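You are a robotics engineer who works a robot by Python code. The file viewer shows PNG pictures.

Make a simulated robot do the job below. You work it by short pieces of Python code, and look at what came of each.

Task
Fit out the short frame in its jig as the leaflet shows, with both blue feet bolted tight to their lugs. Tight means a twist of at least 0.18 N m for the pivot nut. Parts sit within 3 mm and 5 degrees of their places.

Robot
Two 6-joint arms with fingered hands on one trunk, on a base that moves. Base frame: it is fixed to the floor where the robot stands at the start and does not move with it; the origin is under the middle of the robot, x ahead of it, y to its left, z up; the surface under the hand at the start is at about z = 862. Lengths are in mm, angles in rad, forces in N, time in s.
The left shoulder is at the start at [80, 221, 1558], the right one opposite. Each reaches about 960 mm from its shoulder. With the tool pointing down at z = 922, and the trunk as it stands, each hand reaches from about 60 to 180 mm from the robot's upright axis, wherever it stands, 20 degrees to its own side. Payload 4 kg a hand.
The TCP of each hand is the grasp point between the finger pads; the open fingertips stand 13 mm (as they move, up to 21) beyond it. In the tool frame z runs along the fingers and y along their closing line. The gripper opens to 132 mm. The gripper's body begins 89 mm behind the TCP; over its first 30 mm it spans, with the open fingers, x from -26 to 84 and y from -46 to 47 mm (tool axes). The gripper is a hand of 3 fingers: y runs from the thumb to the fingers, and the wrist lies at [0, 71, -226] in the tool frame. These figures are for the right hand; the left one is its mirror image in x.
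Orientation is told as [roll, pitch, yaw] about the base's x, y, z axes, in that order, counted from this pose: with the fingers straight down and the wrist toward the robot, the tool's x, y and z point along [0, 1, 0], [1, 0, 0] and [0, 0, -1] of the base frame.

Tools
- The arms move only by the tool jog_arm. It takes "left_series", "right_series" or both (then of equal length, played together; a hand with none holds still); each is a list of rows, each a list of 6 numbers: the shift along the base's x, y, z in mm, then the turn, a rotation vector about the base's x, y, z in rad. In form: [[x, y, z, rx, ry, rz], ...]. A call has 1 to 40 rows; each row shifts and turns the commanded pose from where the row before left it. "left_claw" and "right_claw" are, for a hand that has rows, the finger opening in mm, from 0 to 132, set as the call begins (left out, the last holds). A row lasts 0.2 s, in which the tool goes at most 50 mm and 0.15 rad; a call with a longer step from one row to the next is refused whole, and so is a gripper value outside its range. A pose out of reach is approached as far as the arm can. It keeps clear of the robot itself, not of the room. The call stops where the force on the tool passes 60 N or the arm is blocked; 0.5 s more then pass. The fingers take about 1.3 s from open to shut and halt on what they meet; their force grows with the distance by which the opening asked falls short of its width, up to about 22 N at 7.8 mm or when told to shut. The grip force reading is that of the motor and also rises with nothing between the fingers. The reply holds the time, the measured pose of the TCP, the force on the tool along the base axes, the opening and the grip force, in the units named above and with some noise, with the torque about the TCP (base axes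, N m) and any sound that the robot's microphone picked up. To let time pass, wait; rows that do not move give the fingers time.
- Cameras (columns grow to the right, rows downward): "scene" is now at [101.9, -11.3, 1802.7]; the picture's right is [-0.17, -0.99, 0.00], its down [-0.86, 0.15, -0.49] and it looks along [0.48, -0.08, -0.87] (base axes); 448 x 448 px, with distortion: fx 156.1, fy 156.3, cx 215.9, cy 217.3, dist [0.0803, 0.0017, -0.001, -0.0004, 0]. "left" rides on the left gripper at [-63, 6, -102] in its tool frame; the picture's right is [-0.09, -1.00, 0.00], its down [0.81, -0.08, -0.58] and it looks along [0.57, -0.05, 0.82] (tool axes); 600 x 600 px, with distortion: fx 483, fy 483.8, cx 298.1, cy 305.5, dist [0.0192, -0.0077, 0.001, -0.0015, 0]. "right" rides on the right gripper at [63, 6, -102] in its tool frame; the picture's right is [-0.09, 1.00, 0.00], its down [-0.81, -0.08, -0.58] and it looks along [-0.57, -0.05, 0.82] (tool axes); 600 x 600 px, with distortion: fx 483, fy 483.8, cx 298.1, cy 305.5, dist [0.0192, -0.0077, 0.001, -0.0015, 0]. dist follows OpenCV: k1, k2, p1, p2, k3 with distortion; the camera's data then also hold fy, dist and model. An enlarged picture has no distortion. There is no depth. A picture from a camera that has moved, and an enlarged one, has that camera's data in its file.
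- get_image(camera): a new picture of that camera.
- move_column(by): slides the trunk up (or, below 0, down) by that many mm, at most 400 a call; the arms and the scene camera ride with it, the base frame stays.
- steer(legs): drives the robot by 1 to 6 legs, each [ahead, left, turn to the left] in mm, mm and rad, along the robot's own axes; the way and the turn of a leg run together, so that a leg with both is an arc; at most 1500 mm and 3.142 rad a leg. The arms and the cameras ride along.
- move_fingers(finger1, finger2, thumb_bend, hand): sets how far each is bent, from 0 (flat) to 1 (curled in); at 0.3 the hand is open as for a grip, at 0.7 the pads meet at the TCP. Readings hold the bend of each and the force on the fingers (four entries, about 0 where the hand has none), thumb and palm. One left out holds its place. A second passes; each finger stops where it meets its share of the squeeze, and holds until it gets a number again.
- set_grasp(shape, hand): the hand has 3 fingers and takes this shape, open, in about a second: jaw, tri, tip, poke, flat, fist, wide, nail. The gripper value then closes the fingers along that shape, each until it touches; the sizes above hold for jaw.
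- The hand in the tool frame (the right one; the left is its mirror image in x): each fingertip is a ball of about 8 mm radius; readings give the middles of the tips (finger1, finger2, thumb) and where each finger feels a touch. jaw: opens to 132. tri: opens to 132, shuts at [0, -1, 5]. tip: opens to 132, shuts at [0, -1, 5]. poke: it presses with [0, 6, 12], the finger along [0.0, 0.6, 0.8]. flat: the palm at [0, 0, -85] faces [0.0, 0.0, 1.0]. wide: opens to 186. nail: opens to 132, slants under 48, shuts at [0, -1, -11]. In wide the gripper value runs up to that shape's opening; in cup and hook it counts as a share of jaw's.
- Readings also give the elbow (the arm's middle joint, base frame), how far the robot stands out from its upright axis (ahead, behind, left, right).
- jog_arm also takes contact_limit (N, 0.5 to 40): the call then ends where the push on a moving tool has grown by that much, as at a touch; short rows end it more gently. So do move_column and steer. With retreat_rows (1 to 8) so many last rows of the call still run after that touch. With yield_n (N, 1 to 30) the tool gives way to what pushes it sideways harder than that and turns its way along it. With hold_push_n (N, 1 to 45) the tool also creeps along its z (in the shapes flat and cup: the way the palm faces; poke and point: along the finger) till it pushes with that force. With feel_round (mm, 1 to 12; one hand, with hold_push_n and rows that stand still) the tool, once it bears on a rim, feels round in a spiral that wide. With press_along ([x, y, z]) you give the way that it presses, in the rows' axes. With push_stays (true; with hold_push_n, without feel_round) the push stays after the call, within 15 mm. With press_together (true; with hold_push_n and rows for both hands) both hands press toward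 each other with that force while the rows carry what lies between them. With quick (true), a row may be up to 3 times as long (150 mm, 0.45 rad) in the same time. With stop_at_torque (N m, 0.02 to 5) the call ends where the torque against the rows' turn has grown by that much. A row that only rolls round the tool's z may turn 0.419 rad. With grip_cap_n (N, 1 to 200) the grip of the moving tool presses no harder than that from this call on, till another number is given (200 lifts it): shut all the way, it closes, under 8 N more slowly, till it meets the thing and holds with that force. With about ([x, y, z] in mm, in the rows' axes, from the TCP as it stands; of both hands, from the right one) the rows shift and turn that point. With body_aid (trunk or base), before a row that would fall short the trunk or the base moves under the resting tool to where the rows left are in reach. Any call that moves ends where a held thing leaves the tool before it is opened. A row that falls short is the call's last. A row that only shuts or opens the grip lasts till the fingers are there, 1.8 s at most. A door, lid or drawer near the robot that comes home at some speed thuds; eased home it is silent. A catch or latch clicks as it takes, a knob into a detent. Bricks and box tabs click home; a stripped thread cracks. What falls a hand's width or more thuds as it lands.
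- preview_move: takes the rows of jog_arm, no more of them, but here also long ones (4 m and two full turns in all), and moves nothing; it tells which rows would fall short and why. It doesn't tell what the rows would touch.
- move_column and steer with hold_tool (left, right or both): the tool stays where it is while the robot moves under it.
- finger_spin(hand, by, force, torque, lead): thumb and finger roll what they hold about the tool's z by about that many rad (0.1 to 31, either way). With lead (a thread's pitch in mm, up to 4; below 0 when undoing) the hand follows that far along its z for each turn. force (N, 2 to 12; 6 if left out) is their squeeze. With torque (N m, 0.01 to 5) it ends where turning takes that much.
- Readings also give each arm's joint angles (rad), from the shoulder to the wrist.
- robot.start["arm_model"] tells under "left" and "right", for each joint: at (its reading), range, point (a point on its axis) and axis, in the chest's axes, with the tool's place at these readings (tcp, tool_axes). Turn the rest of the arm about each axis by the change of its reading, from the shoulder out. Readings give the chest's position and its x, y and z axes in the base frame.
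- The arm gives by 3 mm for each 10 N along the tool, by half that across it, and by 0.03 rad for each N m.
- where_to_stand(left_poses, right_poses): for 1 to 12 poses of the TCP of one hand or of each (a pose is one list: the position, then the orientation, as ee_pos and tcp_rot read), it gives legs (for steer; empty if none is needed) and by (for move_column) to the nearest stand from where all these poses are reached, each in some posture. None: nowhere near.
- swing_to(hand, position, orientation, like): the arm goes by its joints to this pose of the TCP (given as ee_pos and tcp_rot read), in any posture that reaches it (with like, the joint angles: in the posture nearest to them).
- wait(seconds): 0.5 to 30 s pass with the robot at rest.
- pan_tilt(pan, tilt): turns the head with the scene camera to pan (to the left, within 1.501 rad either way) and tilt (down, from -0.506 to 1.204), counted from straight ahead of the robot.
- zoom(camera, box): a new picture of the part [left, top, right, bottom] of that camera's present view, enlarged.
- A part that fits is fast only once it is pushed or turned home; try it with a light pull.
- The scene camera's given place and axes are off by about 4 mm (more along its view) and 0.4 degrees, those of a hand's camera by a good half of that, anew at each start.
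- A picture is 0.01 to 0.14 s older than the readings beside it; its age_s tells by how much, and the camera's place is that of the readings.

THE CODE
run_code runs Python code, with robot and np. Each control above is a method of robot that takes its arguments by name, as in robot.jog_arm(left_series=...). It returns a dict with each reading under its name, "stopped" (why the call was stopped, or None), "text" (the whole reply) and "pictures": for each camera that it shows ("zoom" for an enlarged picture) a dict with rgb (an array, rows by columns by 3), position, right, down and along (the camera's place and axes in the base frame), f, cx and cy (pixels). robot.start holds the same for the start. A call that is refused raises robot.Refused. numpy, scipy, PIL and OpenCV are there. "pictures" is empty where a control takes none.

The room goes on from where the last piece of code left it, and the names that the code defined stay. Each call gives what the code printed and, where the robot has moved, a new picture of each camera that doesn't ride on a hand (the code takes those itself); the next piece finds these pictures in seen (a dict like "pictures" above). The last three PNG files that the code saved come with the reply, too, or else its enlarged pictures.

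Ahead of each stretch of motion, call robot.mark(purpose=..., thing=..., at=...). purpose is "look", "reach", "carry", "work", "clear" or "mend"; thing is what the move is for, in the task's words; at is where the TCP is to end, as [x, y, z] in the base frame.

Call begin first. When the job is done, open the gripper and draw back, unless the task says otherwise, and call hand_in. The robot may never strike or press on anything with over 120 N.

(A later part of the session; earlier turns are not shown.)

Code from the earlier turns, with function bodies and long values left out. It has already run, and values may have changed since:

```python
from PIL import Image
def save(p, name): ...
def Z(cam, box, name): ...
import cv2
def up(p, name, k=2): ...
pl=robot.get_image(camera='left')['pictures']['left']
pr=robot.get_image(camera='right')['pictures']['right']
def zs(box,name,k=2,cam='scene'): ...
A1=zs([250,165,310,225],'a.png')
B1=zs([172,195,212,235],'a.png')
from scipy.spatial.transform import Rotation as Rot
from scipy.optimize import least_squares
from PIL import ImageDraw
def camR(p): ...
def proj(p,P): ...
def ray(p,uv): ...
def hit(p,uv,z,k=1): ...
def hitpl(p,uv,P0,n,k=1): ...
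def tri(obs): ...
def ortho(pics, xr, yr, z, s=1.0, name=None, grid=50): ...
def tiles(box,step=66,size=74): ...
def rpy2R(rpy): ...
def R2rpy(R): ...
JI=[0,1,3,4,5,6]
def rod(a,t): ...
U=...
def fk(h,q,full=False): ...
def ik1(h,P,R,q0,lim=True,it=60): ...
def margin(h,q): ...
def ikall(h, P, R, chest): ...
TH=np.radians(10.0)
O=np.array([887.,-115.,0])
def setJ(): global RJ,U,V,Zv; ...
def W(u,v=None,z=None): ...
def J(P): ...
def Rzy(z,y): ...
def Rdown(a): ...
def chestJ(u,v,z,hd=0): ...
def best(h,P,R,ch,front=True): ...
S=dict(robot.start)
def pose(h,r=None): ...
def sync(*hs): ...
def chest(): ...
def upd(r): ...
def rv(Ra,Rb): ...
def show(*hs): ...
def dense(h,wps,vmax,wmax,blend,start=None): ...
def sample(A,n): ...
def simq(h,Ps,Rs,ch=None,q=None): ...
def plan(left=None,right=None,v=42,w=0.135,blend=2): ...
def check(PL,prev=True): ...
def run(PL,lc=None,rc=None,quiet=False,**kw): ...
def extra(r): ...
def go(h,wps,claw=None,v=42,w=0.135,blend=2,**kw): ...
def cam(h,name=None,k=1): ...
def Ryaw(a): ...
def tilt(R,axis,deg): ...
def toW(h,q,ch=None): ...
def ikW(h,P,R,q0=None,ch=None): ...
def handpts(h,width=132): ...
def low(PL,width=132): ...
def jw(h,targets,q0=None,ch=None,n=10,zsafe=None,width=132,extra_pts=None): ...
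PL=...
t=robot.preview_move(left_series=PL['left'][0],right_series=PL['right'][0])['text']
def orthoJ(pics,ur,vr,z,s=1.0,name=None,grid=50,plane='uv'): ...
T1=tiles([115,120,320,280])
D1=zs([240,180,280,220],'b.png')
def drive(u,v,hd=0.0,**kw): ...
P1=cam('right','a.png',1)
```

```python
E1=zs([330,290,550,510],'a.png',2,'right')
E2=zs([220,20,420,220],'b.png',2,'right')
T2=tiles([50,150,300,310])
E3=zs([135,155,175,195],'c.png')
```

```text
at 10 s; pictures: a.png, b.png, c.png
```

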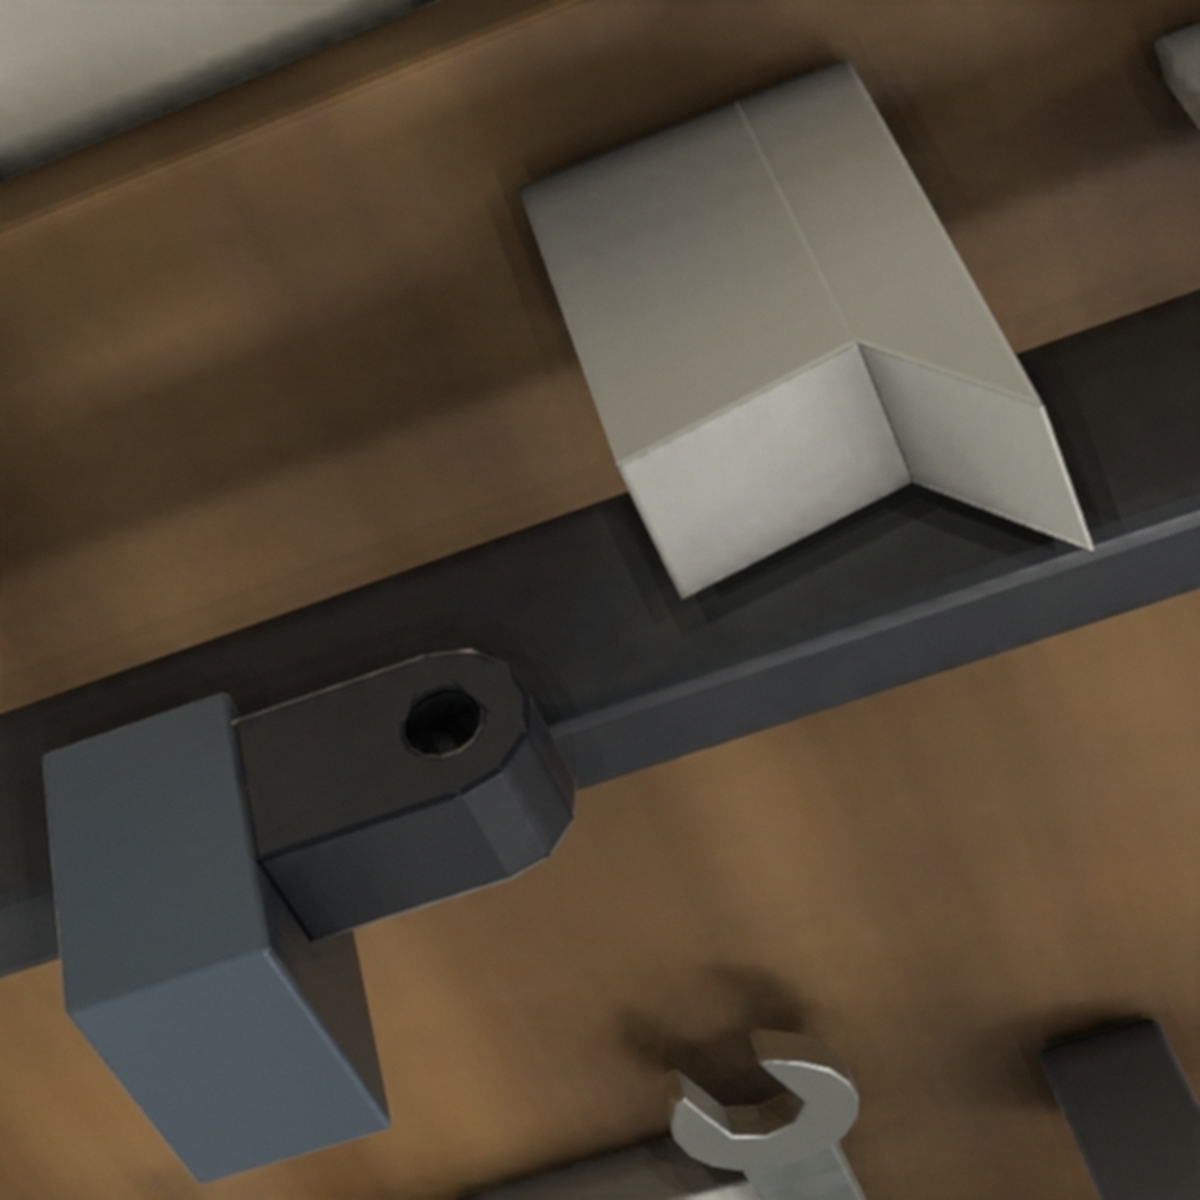

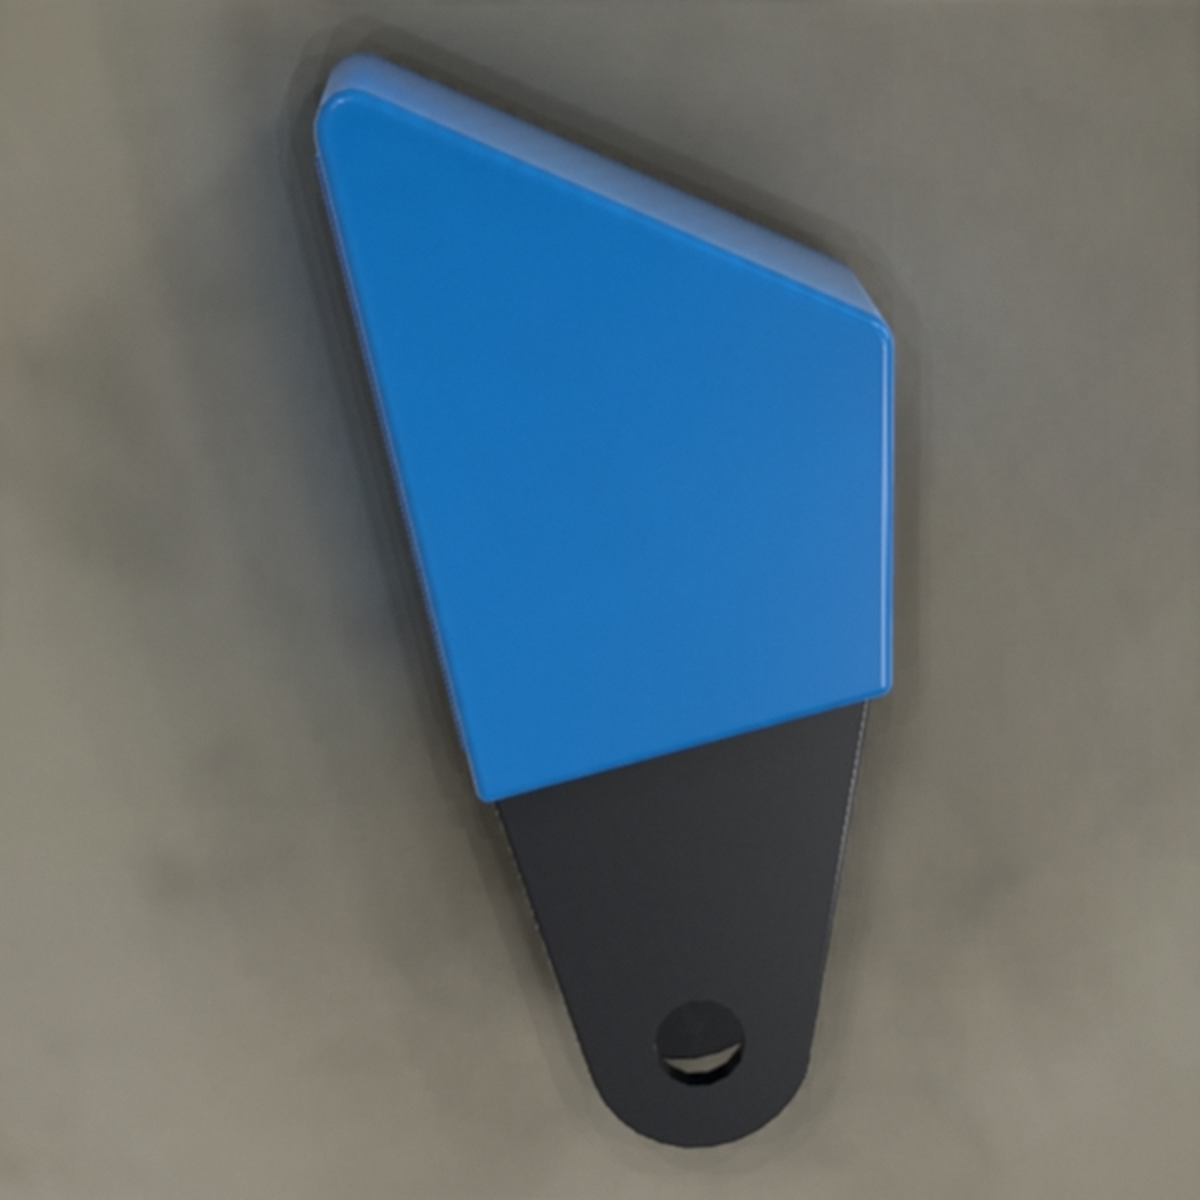

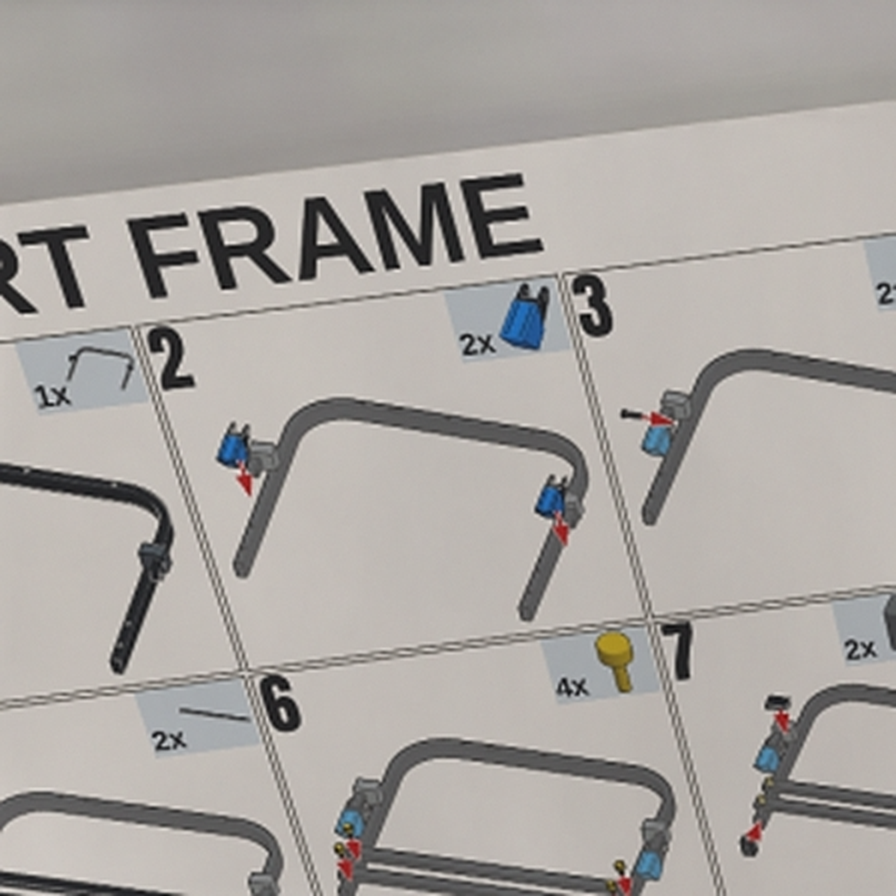

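```python
F1=zs([200,225,240,265],'a.png')
F2=zs([228,208,272,252],'b.png')
for n,a,b in [('box far outer',(78,1012),(322,118)),('box near outer',(268,950),(357,171)),('box near inner',(388,1125),(251,199)),('box far inner',(203,1182),(216,148)),
              ('rest far outer',(620,465),(413,381)),('rest V outer',(859,343),(449,461)),('rest tip outer',(1043,405),(486,462)),('rest tip inner',(1093,549),(413,486)),('rest far inner',(681,599),(345,399)),('lug root outer top',(261,860),(349,192))]:
    X,e=tri([(E1,a,2),(D1,b,2)]); print(n,J(X),e)
for n,a,b in [('foot hole',(700,1042),(328,434)),('blue long front',(484,797),(376,406)),('blue short front',(886,692),(392,463)),('heel',(886,328),(456,467)),('toe',(325,100),(487,400))]:
    X,e=tri([(E2,a,2),(A1,b,2)]); print(n,J(X),e)
```

```text
box far outer [-163.74 -260.23  951.88] [1.25, 1.25]
box near outer [-186.76 -260.75  952.22] [1.35, 1.35]
box near inner [-186.59 -224.69  952.87] [1.78, 1.78]
box far inner [-163.45 -223.81  952.12] [1.12, 1.12]
rest far outer [-239.25 -265.68  907.5 ] [2.43, 2.43]
rest V outer [-268.47 -265.3   902.41] [3.39, 3.39]
rest tip outer [-282.68 -265.53  920.77] [3.4, 3.4]
rest tip inner [-282.81 -240.6   920.45] [3.26, 3.26]
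rest far inner [-238.93 -241.9   908.53] [2.45, 2.45]
lug root outer top [-187.05 -260.99  941.2 ] [2.24, 2.24]
foot hole [-224.62 -389.99  865.65] [3.89, 3.89]
blue long front [-217.22 -421.12  865.67] [3.75, 3.75]
blue short front [-252.47 -411.52  866.2 ] [5.6, 5.6]
heel [-264.81 -439.64  866.87] [5.16, 5.16]
toe [-231.81 -476.98  864.26] [4.14, 4.14]
at 10 s; pictures: a.png, b.png
```

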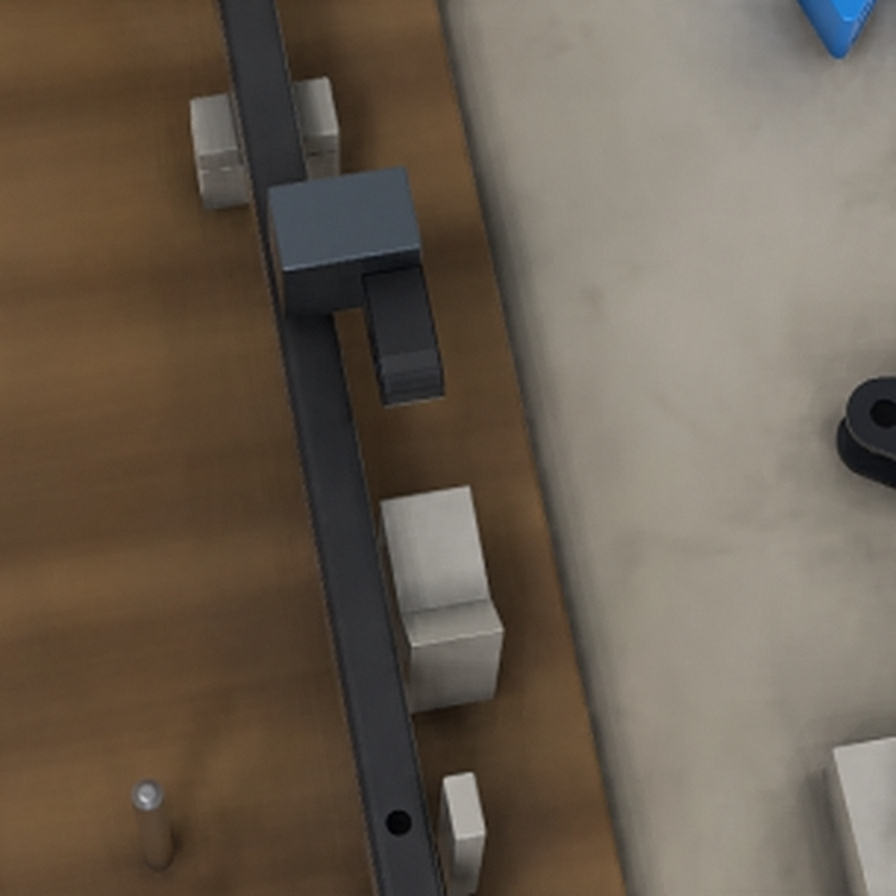

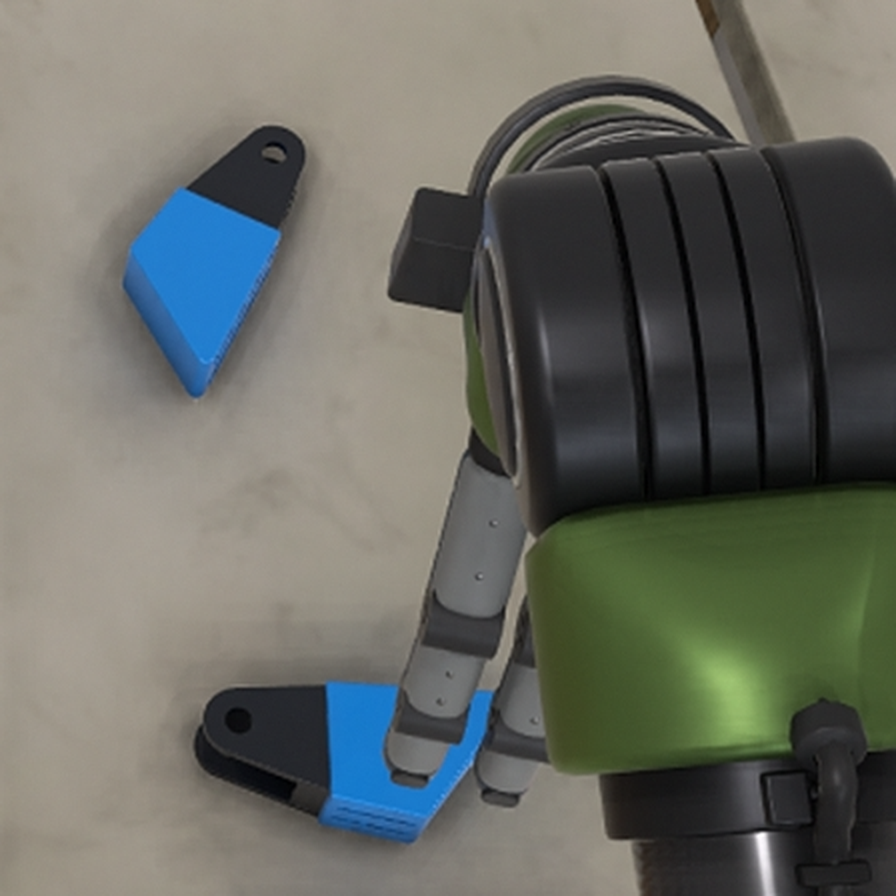

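```python
def rel(p,P,R): return R.T@(np.array(p['position'])-P), R.T@camR(p).T
a=rel(pr,*pose('right',robot.start)); b=rel(P1,*pose('right'))
print(a[0],b[0],rv(a[1],b[1])*1000)
PLf=cam('left'); a2=rel(pl,*pose('left',robot.start)); b2=rel(PLf,*pose('left')); print(a2[0],b2[0],rv(a2[1],b2[1])*1000)
print(J(T1[0]['position']),J(T2[0]['position']),S['chest position'],S['chest axes'],S['robot x, y, heading'])
orthoJ(T2,(-540,240),(-560,640),865,1.25,'a.png')
up(PLf,'b.png',1)
```

```text
[  63.79    4.96 -102.21] [  63.56    4.56 -103.36] [-2.38 -0.69 -0.1 ]
[ -64.4     5.5  -101.97] [ -63.79    7.05 -100.3 ] [2.34 0.91 1.48]
[-759.48  239.32 1802.9 ] [-528.16 -182.76 1802.9 ] [302.3, -391.6, 1557.9] [[0.9857, 0.1685, -0.0016], [-0.1685, 0.9857, 0.0008], [0.0018, -0.0005, 1.0]] [295.8, -391.5, 0.171]
at 10 s; pictures: a.png, b.png
```

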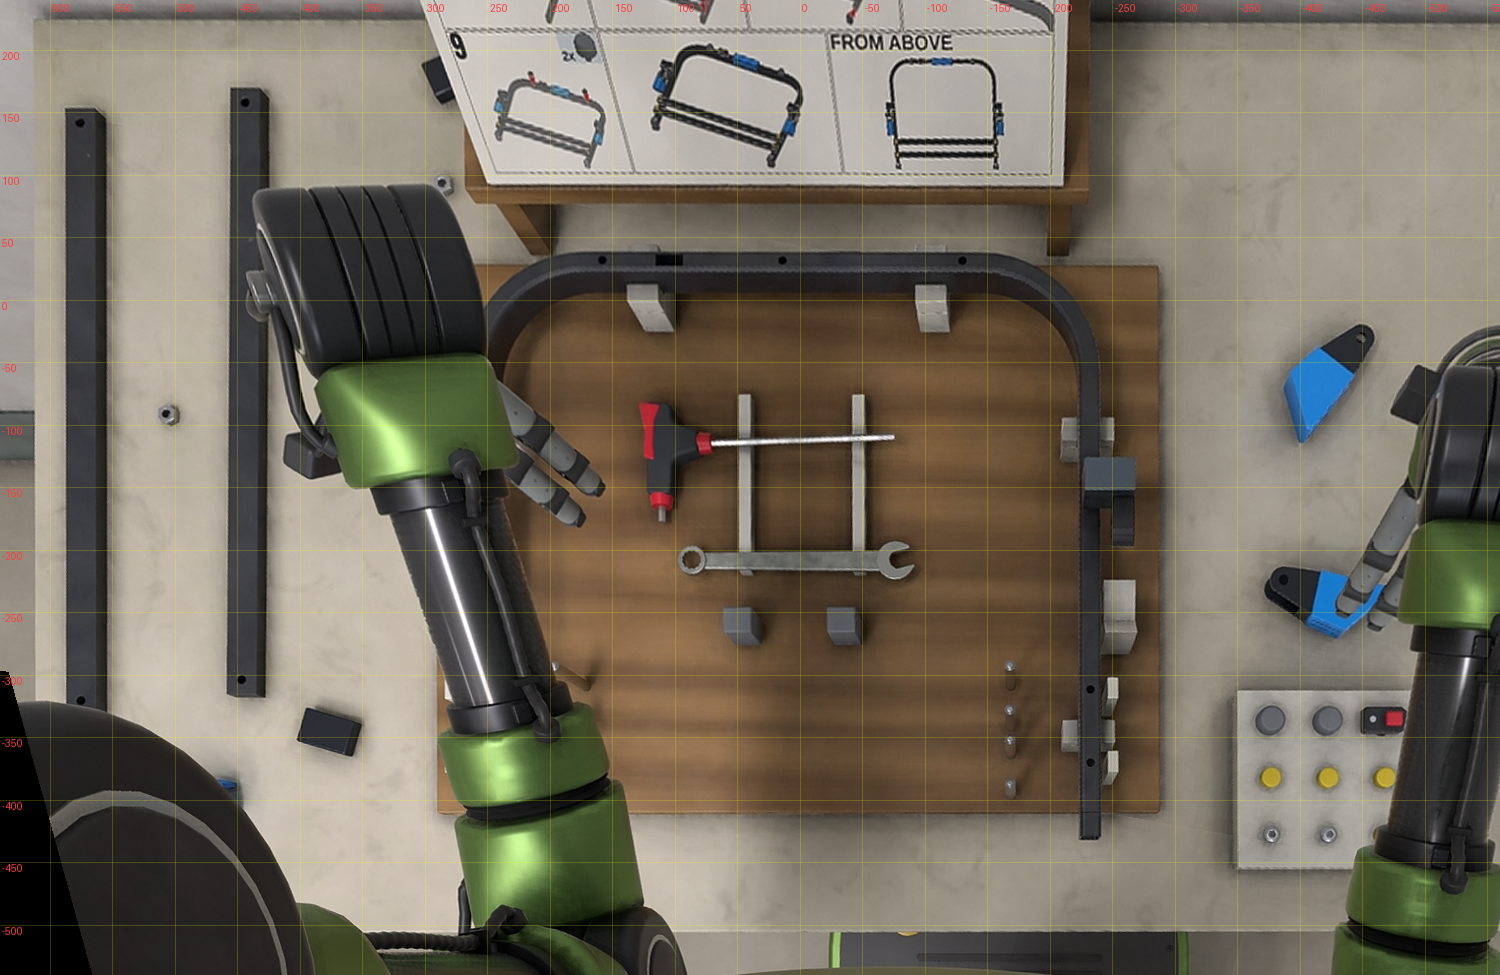

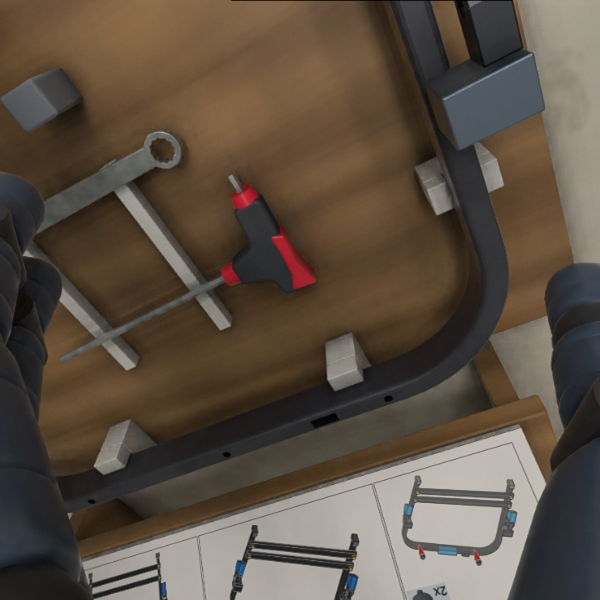

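```python
G1=zs([200,470,420,600],'g1.png',1,'left')
G2=zs([40,480,220,600],'g2.png',1,'left')
G3=zs([390,440,550,600],'g3.png',1,'left')
I=Image.new('RGB',(1800,600))
for i,g in enumerate((G3,G1,G2)): I.paste(Image.fromarray(g['rgb'].astype('uint8')).rotate(180),(600*i,0))
I.save('a.png')
G4=zs([410,0,570,160],'b.png',2,'left')
def pick(pics,P):
    best=None
    for p in pics:
        uv=proj(p,P); n=p['rgb'].shape[0]; d=min(uv[0],uv[1],p['rgb'].shape[1]-uv[0],n-uv[1])
        if best is None or d>best[0]: best=(d,p)
    return best[1] if best[0]>4 else None
def zoomat(h,P,half=50):
    p=cam(h) if h!='scene' else robot.get_image(camera='scene')['pictures']['scene']
    uv=proj(p,P); n=p['rgb'].shape[0]
    u=int(np.clip(round(uv[0]-half),0,n-2*half)); v=int(np.clip(round(uv[1]-half),0,n-2*half))
    z=robot.zoom(camera=h,box=[u,v,u+2*half,v+2*half])['pictures']['zoom']; z['cam']=h; return z
def blob(pics,Pj,R=9,s=8,rh=3.3):
    p=pick(pics,W(Pj))
    if p is None: return None
    I=np.asarray(orthoJ([p],(Pj[0]-R,Pj[0]+R),(Pj[1]-R,Pj[1]+R),Pj[2],s,grid=0)).astype(np.float32).mean(2)
    yy,xx=np.mgrid[-int(rh*s*1.5):int(rh*s*1.5)+1,-int(rh*s*1.5):int(rh*s*1.5)+1]; rr=np.hypot(xx,yy)/s
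    k=np.where(rr<rh,-1/np.sum(rr<rh),np.where(rr<rh*1.4,1/np.sum((rr>=rh)&(rr<rh*1.4)),0)).astype(np.float32)
    L=np.log(I+10); Rr=cv2.filter2D(L,-1,k,borderType=cv2.BORDER_REPLICATE); i,j=np.unravel_index(Rr.argmax(),Rr.shape)
    Pn=np.array([Pj[0]+R-i/s,Pj[1]+R-j/s,Pj[2]])
    im=np.clip(I*2.5,0,255).astype('uint8'); im=cv2.cvtColor(im,cv2.COLOR_GRAY2RGB); cv2.circle(im,(int(j),int(i)),int(rh*s),(255,0,0),1)
    return p,proj(p,W(Pn)),Pn,im,Rr.max()
LM={'RN':[-380,-231,921],'RF':[-325,-231,921],'LN':[-379,231,921],'LF':[-324,231,921],'BL':[-2,136,921],'BC':[-2,0,921],'BR':[-2,-135,921]}
OBS=[]; ims=[]
views={'T1':('scene',T1),'T2':('scene',T2),'pr':('right',[pr])}
for n,Pj in LM.items():
    vs=dict(views)
    if n[0]=='B': vs['PL']=('left',[zoomat('left',W(Pj))])
    if n=='BR': vs['P1']=('right',[zoomat('right',W(Pj))])
    row=[]
    for vn,(c,pics) in vs.items():
        b=blob(pics,np.array(Pj,float))
        if b: print(n,vn,b[2],round(float(b[4]),2)); row.append(b[3]); OBS.append([n,vn,c,b[0],b[1]])
    while len(row)<4: row.append(np.zeros_like(row[0]))
    ims.append(np.vstack(row))
Image.fromarray(np.hstack(ims)).save('c.png')
```

```text
RN T1 [-378.   -228.62  921.  ] 0.72
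RN T2 [-379.12 -229.12  921.  ] 0.99
RN pr [-383.62 -238.62  921.  ] 0.68
RF T1 [-323.12 -228.12  921.  ] 1.19
RF T2 [-324.12 -229.    921.  ] 1.16
RF pr [-328.38 -238.75  921.  ] 0.74
LN T1 [-377.62  231.62  921.  ] 1.27
LN T2 [-373.62  239.88  921.  ] 0.03
LF T1 [-322.5   231.75  921.  ] 1.22
LF T2 [-315.    223.25  921.  ] 0.19
BL T1 [  0. 137. 921.] 1.01
BL T2 [ -1.25 138.12 921.  ] 1.16
BL PL [ -3.25 129.25 921.  ] 0.88
BC T1 [ -0.5   2.  921. ] 1.07
BC T2 [ -1.12   2.75 921.  ] 1.22
BC PL [ -2.88  -4.   921.  ] 1.22
BR T1 [  -0.75 -132.62  921.  ] 1.08
BR T2 [  -1.62 -132.75  921.  ] 1.19
BR PL [  -2.62 -136.75  921.  ] 1.21
BR P1 [  -3.75 -142.75  921.  ] 1.08
at 10 s; pictures: a.png, b.png, c.png
```

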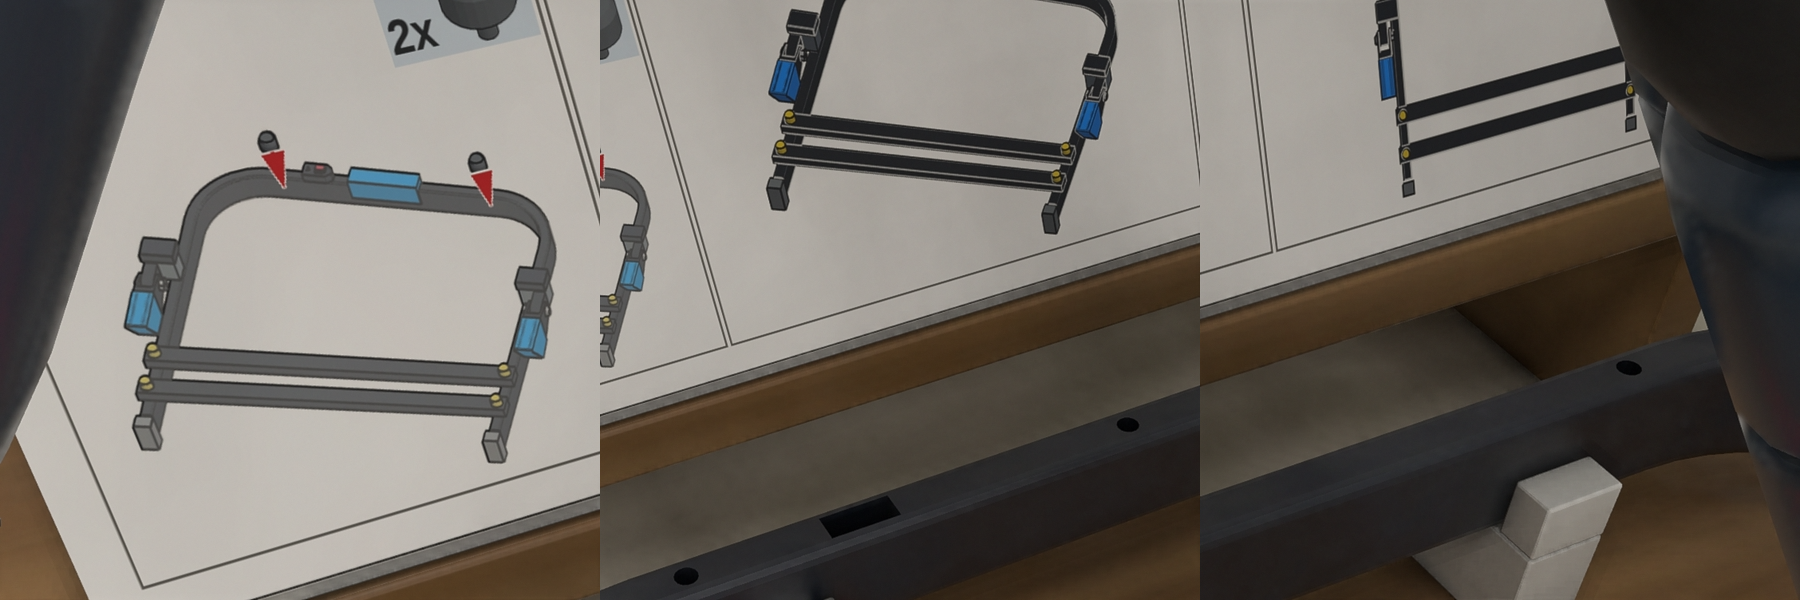

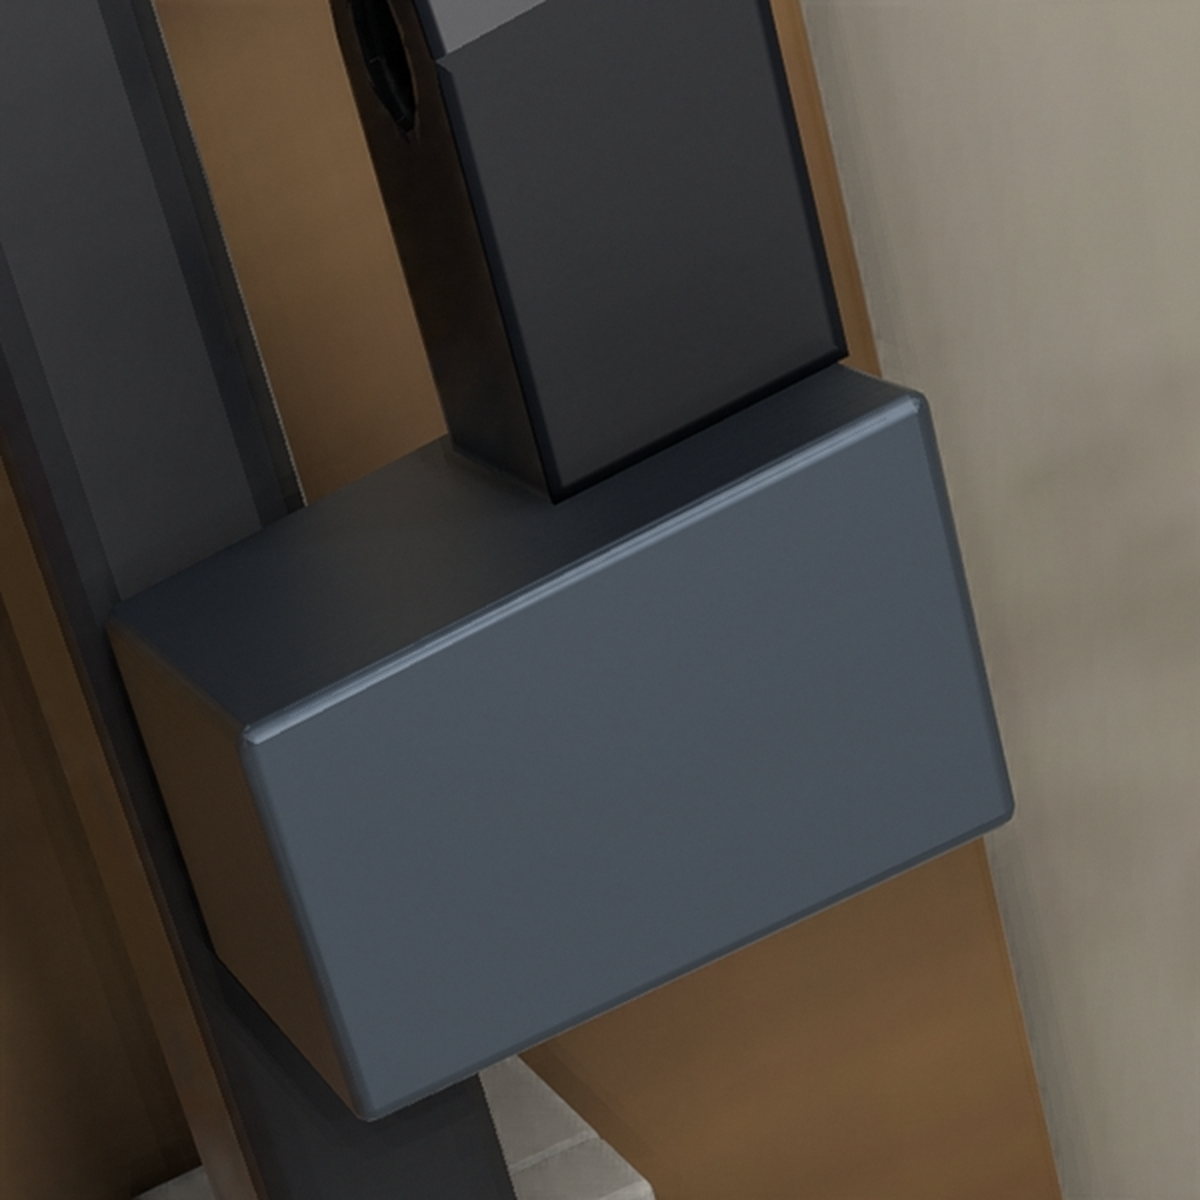

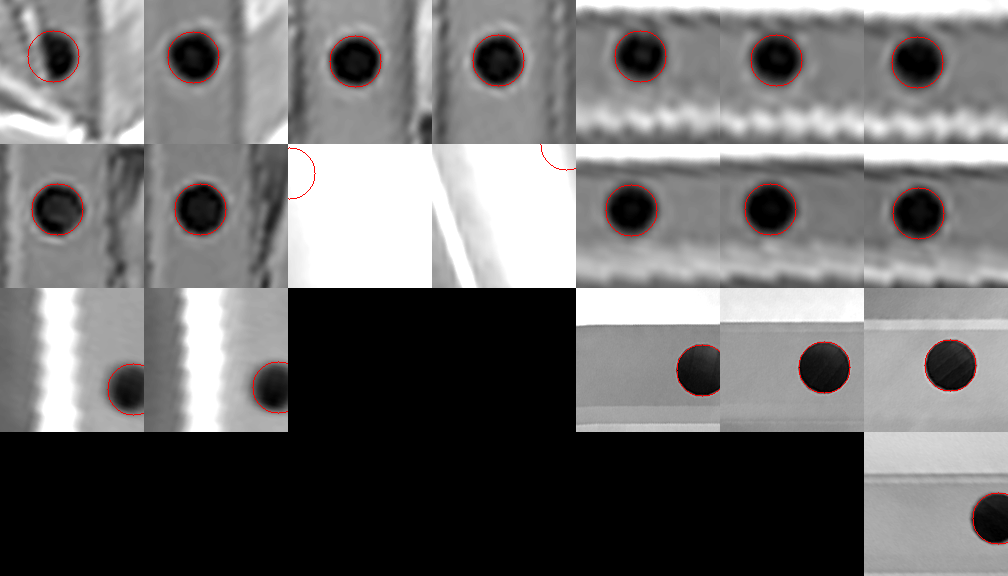

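```python
def sub(z,uv,half,name=None):
    # zoom anew about a pixel of an earlier zoom of a still camera
    d=ray(z,uv); return zoomat(z.get('cam','left'),np.array(z['position'])+d*300,half)
I=Image.new('RGB',(1800,1200))
for i,(g,uv) in enumerate([(G3,(600-150,600-295)),(G3,(600-532,600-320)),(G3,(600-340,600-175)),(G1,(600-190,600-60)),(G1,(600-492,600-100)),(G2,(600-188,600-50))]):
    I.paste(Image.fromarray(sub(g,uv,20)['rgb'].astype('uint8')).rotate(180),(600*(i%3),600*(i//3)))
I.resize((1500,1000),Image.LANCZOS).save('a.png')
```

```text
at 10 s; pictures: a.png
```

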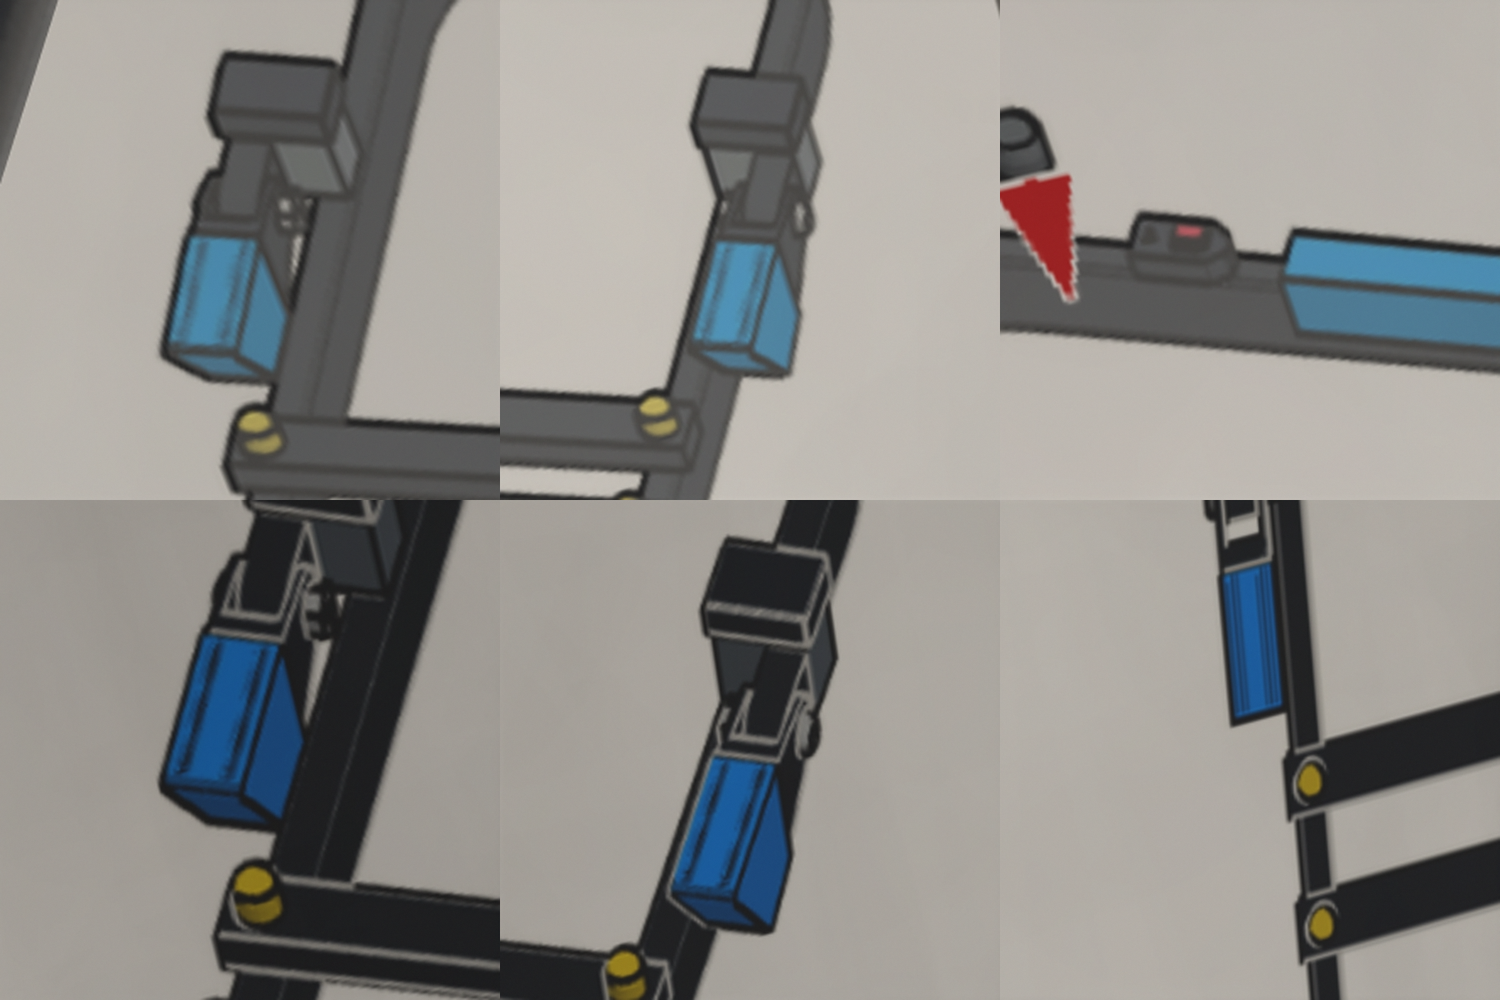

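```python
OBS=[o for o in OBS if not (o[0] in('LN','LF') and o[1]=='T2') and not (o[0]=='RN' and o[1]=='T1')]
# re-centre the ones at the patch's edge
for o in OBS:
    if (o[0],o[1]) in [('RN','pr'),('RF','pr'),('BL','PL'),('BR','P1')]:
        b=blob([o[3]],J(hit(o[3],o[4],921))); o[4]=b[1]
def add(n,vn,c,p,uv,k=1): OBS.append([n,vn,c,p,(np.array(uv,float)+0.5)/k-0.5])
for n,a,b,c in [('Rb_fo',(78,1012),(322,118),(405,168)),('Rb_no',(268,950),(357,171),(421,248)),('Rb_ni',(388,1125),(251,199),(284,270)),('Rb_fi',(203,1182),(216,148),(268,188)),
              ('Rr_fo',(620,465),(413,381),(470,487)),('Rr_Vo',(859,343),(449,461),(490,597)),('Rr_to',(1043,405),(486,462),(504,627)),('Rr_ti',(1093,549),(413,486),(411,641)),('Rr_fi',(681,599),(345,399),(381,501)),('Rl_ro',(261,860),(349,192),(422,265)),('Rl_ri',(312,939),(305,207),(363,275))]:
    add(n,'P1','right',E1,a,2); add(n,'T1','scene',D1,b,2); add(n,'T2','scene',F1,c,2)
for n,a,b,c in [('f_hole',(700,1042),(328,434),(238,720)),('f_lf',(484,799),(376,406),(327,684)),('f_sf',(888,693),(392,463),(331,797))]:
    add(n,'P1','right',E2,a,2); add(n,'T1','scene',A1,b,2); add(n,'T2','scene',F2,c,2)
for n,a,b in [('Lb_fo',(1015,818),(205,261)),('Lb_fi',(365,1122),(327,225)),('Lb_ni',(243,733),(347,287)),('Lb_no',(922,393),(225,324))]:
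    add(n,'PL','left',G4,a,2); add(n,'T1','scene',B1,b,2)
CAL={c:np.zeros(6) for c in('scene','left','right')}
def corr(p,c,x=None):
    x=CAL[c] if x is None else x
    Rm=camR(p).T; U_,_,Vt=np.linalg.svd(Rm); Rm=U_@Vt
    q=dict(p); q['position']=np.array(p['position'])+Rm@x[:3]; Rn=Rm@Rot.from_rotvec(x[3:]/1000).as_matrix()
    q['right'],q['down'],q['along']=Rn.T; q['raw']=p; return q
def BA(verbose=True,cons=None):
    names=sorted({o[0] for o in OBS}); cs=['scene','left','right']
    X0={}
    for n in names:
        ob=[(corr(o[3],o[2]),o[4]) for o in OBS if o[0]==n]
        X0[n]=J(tri(ob)[0]) if len({o[1] for o in OBS if o[0]==n})>1 else J(hit(ob[0][0],ob[0][1],918))
    ix={n:i for i,n in enumerate(names)}
    dl=[];Rm=[];po=[];ci=[];pi=[];sg=[]
    for o in OBS:
        p=o[3]; R_=camR(p).T; U_,_,Vt=np.linalg.svd(R_); R_=U_@Vt
        d=np.linalg.solve(camR(p).T,ray(p,o[4])); dl.append(d/np.linalg.norm(d)); Rm.append(R_); po.append(p['position']); ci.append(cs.index(o[2])); pi.append(ix[o[0]])
        sg.append(o[5] if len(o)>5 else (0.5 if o[2]=='scene' else 0.25))
    dl,Rm,po,ci,pi,sg=map(np.array,(dl,Rm,po,ci,pi,sg))
    def ro(x):
        C=x[:18].reshape(3,6); X=x[18:].reshape(-1,3); Rc=Rot.from_rotvec(C[:,3:]/1000).as_matrix()
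        d=np.einsum('nij,njk,nk->ni',Rm,Rc[ci],dl); o=po+np.einsum('nij,nj->ni',Rm,C[ci,:3]); e=(O+X[pi]@RJ.T)-o
        return e-d*np.sum(e*d,1)[:,None],C,X
    def f(x):
        e,C,X=ro(x); r=[(e/sg[:,None]).ravel(),C[0]/[3,3,5,5,5,5],C[1]/[1.5,1.5,2.5,3,3,3],C[2]/[1.5,1.5,2.5,3,3,3]]
        r.append(np.array(cons({n:X[ix[n]] for n in names})) if cons else np.zeros(0))
        return np.concatenate(r)
    x0=np.r_[np.concatenate([CAL[c] for c in cs]),np.concatenate([X0[n] for n in names])]
    s=least_squares(f,x0,loss='soft_l1',f_scale=2); e,C,X=ro(s.x)
    sd=np.sqrt(np.diag(np.linalg.inv(s.jac.T@s.jac)))
    for i,c in enumerate(cs):
        CAL[c]=C[i].copy(); print(c,C[i],'sd',sd[6*i:6*i+6])
    global PT; PT={n:X[ix[n]].copy() for n in names}
    if verbose:
        for n in names: print(n,PT[n],[(o[1],round(float(np.linalg.norm(e[k])),1)) for k,o in enumerate(OBS) if o[0]==n])
    print('rms',np.sqrt((e**2).sum(1).mean()))
def cons(X):
    r=[]
    for grp in (['RN','RF','LN','LF','BL','BC','BR'],['Rb_fo','Rb_no','Rb_ni','Rb_fi','Lb_fo','Lb_fi','Lb_ni','Lb_no']):
        z=np.array([X[n][2] for n in grp]); r+=list((z-z.mean())/0.15)
    return r
BA(cons=cons)
```

```text
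scene [ 0.8  -0.39 -2.02 -0.96  8.14 -2.2 ] sd [1.41 1.79 1.61 1.8  1.49 0.86]
left [-0.85 -1.33 -5.23  0.26 -3.77  1.1 ] sd [0.91 1.15 1.43 2.46 2.13 1.65]
right [ 1.51  0.01  2.2  -3.56 -1.1  -0.25] sd [0.69 1.01 1.5  2.66 2.38 1.85]
BC [ -4.69  -6.49 921.63] [('T1', 0.2), ('T2', 0.3), ('PL', 0.0)]
BL [ -4.91 128.52 921.62] [('T1', 0.0), ('T2', 0.0), ('PL', 0.0)]
BR [  -4.58 -141.44  921.6 ] [('T1', 0.3), ('T2', 0.0), ('PL', 0.1), ('P1', 0.1)]
LF [-326.74  223.87  921.62] [('T1', 0.0)]
LN [-381.77  223.86  921.62] [('T1', 0.0)]
Lb_fi [-168.78  217.91  957.37] [('PL', 0.1), ('T1', 0.3)]
Lb_fo [-168.85  254.09  957.37] [('PL', 0.1), ('T1', 0.4)]
Lb_ni [-192.    218.04  957.38] [('PL', 0.1), ('T1', 0.4)]
Lb_no [-192.09  253.91  957.38] [('PL', 0.0), ('T1', 0.1)]
RF [-326.96 -237.27  921.63] [('T1', 0.4), ('T2', 0.2), ('pr', 0.1)]
RN [-381.7  -237.26  921.63] [('T2', 0.2), ('pr', 0.1)]
Rb_fi [-167.94 -231.51  957.32] [('P1', 0.1), ('T1', 0.5), ('T2', 0.2)]
Rb_fo [-168.61 -267.54  957.4 ] [('P1', 0.1), ('T1', 0.1), ('T2', 0.4)]
Rb_ni [-190.69 -232.08  957.37] [('P1', 0.0), ('T1', 0.4), ('T2', 0.4)]
Rb_no [-190.93 -267.85  957.41] [('P1', 0.2), ('T1', 0.4), ('T2', 0.3)]
Rl_ri [-191.56 -252.69  946.45] [('P1', 0.0), ('T1', 0.2), ('T2', 0.2)]
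Rl_ro [-191.66 -268.22  946.68] [('P1', 0.2), ('T1', 0.8), ('T2', 0.1)]
Rr_Vo [-271.04 -272.08  908.2 ] [('P1', 0.0), ('T1', 0.2), ('T2', 0.3)]
Rr_fi [-241.91 -248.72  913.99] [('P1', 0.2), ('T1', 0.6), ('T2', 0.3)]
Rr_fo [-242.27 -272.36  913.55] [('P1', 0.2), ('T1', 0.8), ('T2', 0.1)]
Rr_ti [-284.74 -248.02  925.47] [('P1', 0.1), ('T1', 0.6), ('T2', 1.3)]
Rr_to [-284.76 -272.4   925.97] [('P1', 0.1), ('T1', 0.2), ('T2', 0.6)]
f_hole [-229.45 -393.93  875.71] [('P1', 0.1), ('T1', 0.1), ('T2', 0.1)]
f_lf [-222.58 -423.8   876.79] [('P1', 0.2), ('T1', 0.5), ('T2', 0.8)]
f_sf [-257.39 -415.19  875.88] [('P1', 0.2), ('T1', 2.0), ('T2', 0.6)]
rms 0.42610848903757703
at 10 s; pictures: none, as the robot has not moved
```

```python
O=W(-4.7,-6.6,0); setJ()
BA(False,cons)
def H(p,c,uv,z,k=1): return J(hit(corr(p,c),uv,z,k))
def Hv(p,c,uv,v,k=1): return J(hitpl(corr(p,c),uv,W(0,v,0),V,k))
def Hu(p,c,uv,u,k=1): return J(hitpl(corr(p,c),uv,W(u,0,0),U,k))
vo=PT['Rl_ro'][1]
print('lug v',PT['Rl_ri'],PT['Rl_ro'])
print('hole',Hv(E1,'right',(444,722),vo,2),[Hv(E1,'right',uv,vo,2) for uv in[(403,730),(486,713),(232,722),(524,700)]])
print('rest',[Hv(E1,'right',uv,PT['Rr_Vo'][1],2) for uv in[(620,465),(859,343),(1043,405),(523,190),(849,62)]])
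zf=876.2
fp=np.array([H(E2,'right',uv,zf,2) for uv in[(700,1043),(480,803),(316,125),(340,90),(893,335),(891,693),(700,1147),(655,1043),(745,1043),(497,802),(868,700)]]); print(fp)
e=fp[1]-fp[2]; e/=np.linalg.norm(e); top=np.cross(e,[0,0,1]); print('e',e,'top',top)
print(np.array([[(p-fp[0])@e,(p-fp[0])@top] for p in fp]))
print('far foot',np.array([H(F2,'scene',uv,zf,2) for uv in[(274,152),(280,232),(207,366),(134,246),(178,187)]]))
print('bottom edge of sole z',[H(E2,'right',(362,53),z,2) for z in(850,852,854)])
orthoJ([corr(E1,'right')],(860,965),(-295,-155),vo,8,'a.png',10,'zu');
```

```text
scene [ 0.8  -0.39 -2.02 -0.96  8.14 -2.2 ] sd [1.41 1.79 1.61 1.8  1.49 0.86]
left [-0.85 -1.33 -5.23  0.26 -3.77  1.1 ] sd [0.91 1.15 1.43 2.46 2.13 1.65]
right [ 1.51  0.01  2.2  -3.56 -1.1  -0.25] sd [0.69 1.01 1.5  2.66 2.38 1.85]
rms 0.4261074725220918
lug v [-186.86 -246.09  946.45] [-186.96 -261.62  946.68]
hole [-210.12 -261.62  936.73] [array([-205.51, -261.62,  935.96]), array([-214.8 , -261.62,  937.4 ]), array([-186.46, -261.62,  926.94]), array([-219.13, -261.62,  937.37])]
rest [array([-237.36, -265.48,  913.41]), array([-266.38, -265.48,  908.22]), array([-280.19, -265.48,  925.67]), array([-237.61, -265.48,  862.47]), array([-280.14, -265.48,  862.37])]
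[[-224.82 -387.47  876.2 ]
 [-217.13 -416.87  876.2 ]
 [-230.47 -469.81  876.2 ]
 [-233.29 -471.02  876.2 ]
 [-264.38 -434.89  876.2 ]
 [-253.07 -408.67  876.2 ]
 [-220.38 -378.04  876.2 ]
 [-221.12 -389.43  876.2 ]
 [-228.52 -385.51  876.2 ]
 [-218.5  -416.25  876.2 ]
 [-251.07 -409.05  876.2 ]]
e [0.24 0.97 0.  ] top [ 0.97 -0.24  0.  ]
[[  0.     0.  ]
 [-26.63  14.63]
 [-81.22  14.63]
 [-83.09  12.19]
 [-55.64 -26.79]
 [-27.45 -22.22]
 [ 10.23   2.  ]
 [ -1.     4.07]
 [  1.    -4.07]
 [-26.36  13.15]
 [-27.34 -20.18]]
far foot [[ -33.07 -448.81  876.2 ]
 [ -63.   -442.99  876.2 ]
 [-106.65 -407.13  876.2 ]
 [ -59.73 -394.14  876.2 ]
 [ -40.56 -413.82  876.2 ]]
bottom edge of sole z [array([-234.2 , -470.54,  850.  ]), array([-234.34, -470.68,  852.  ]), array([-234.48, -470.82,  854.  ])]
at 10 s; pictures: a.png
```

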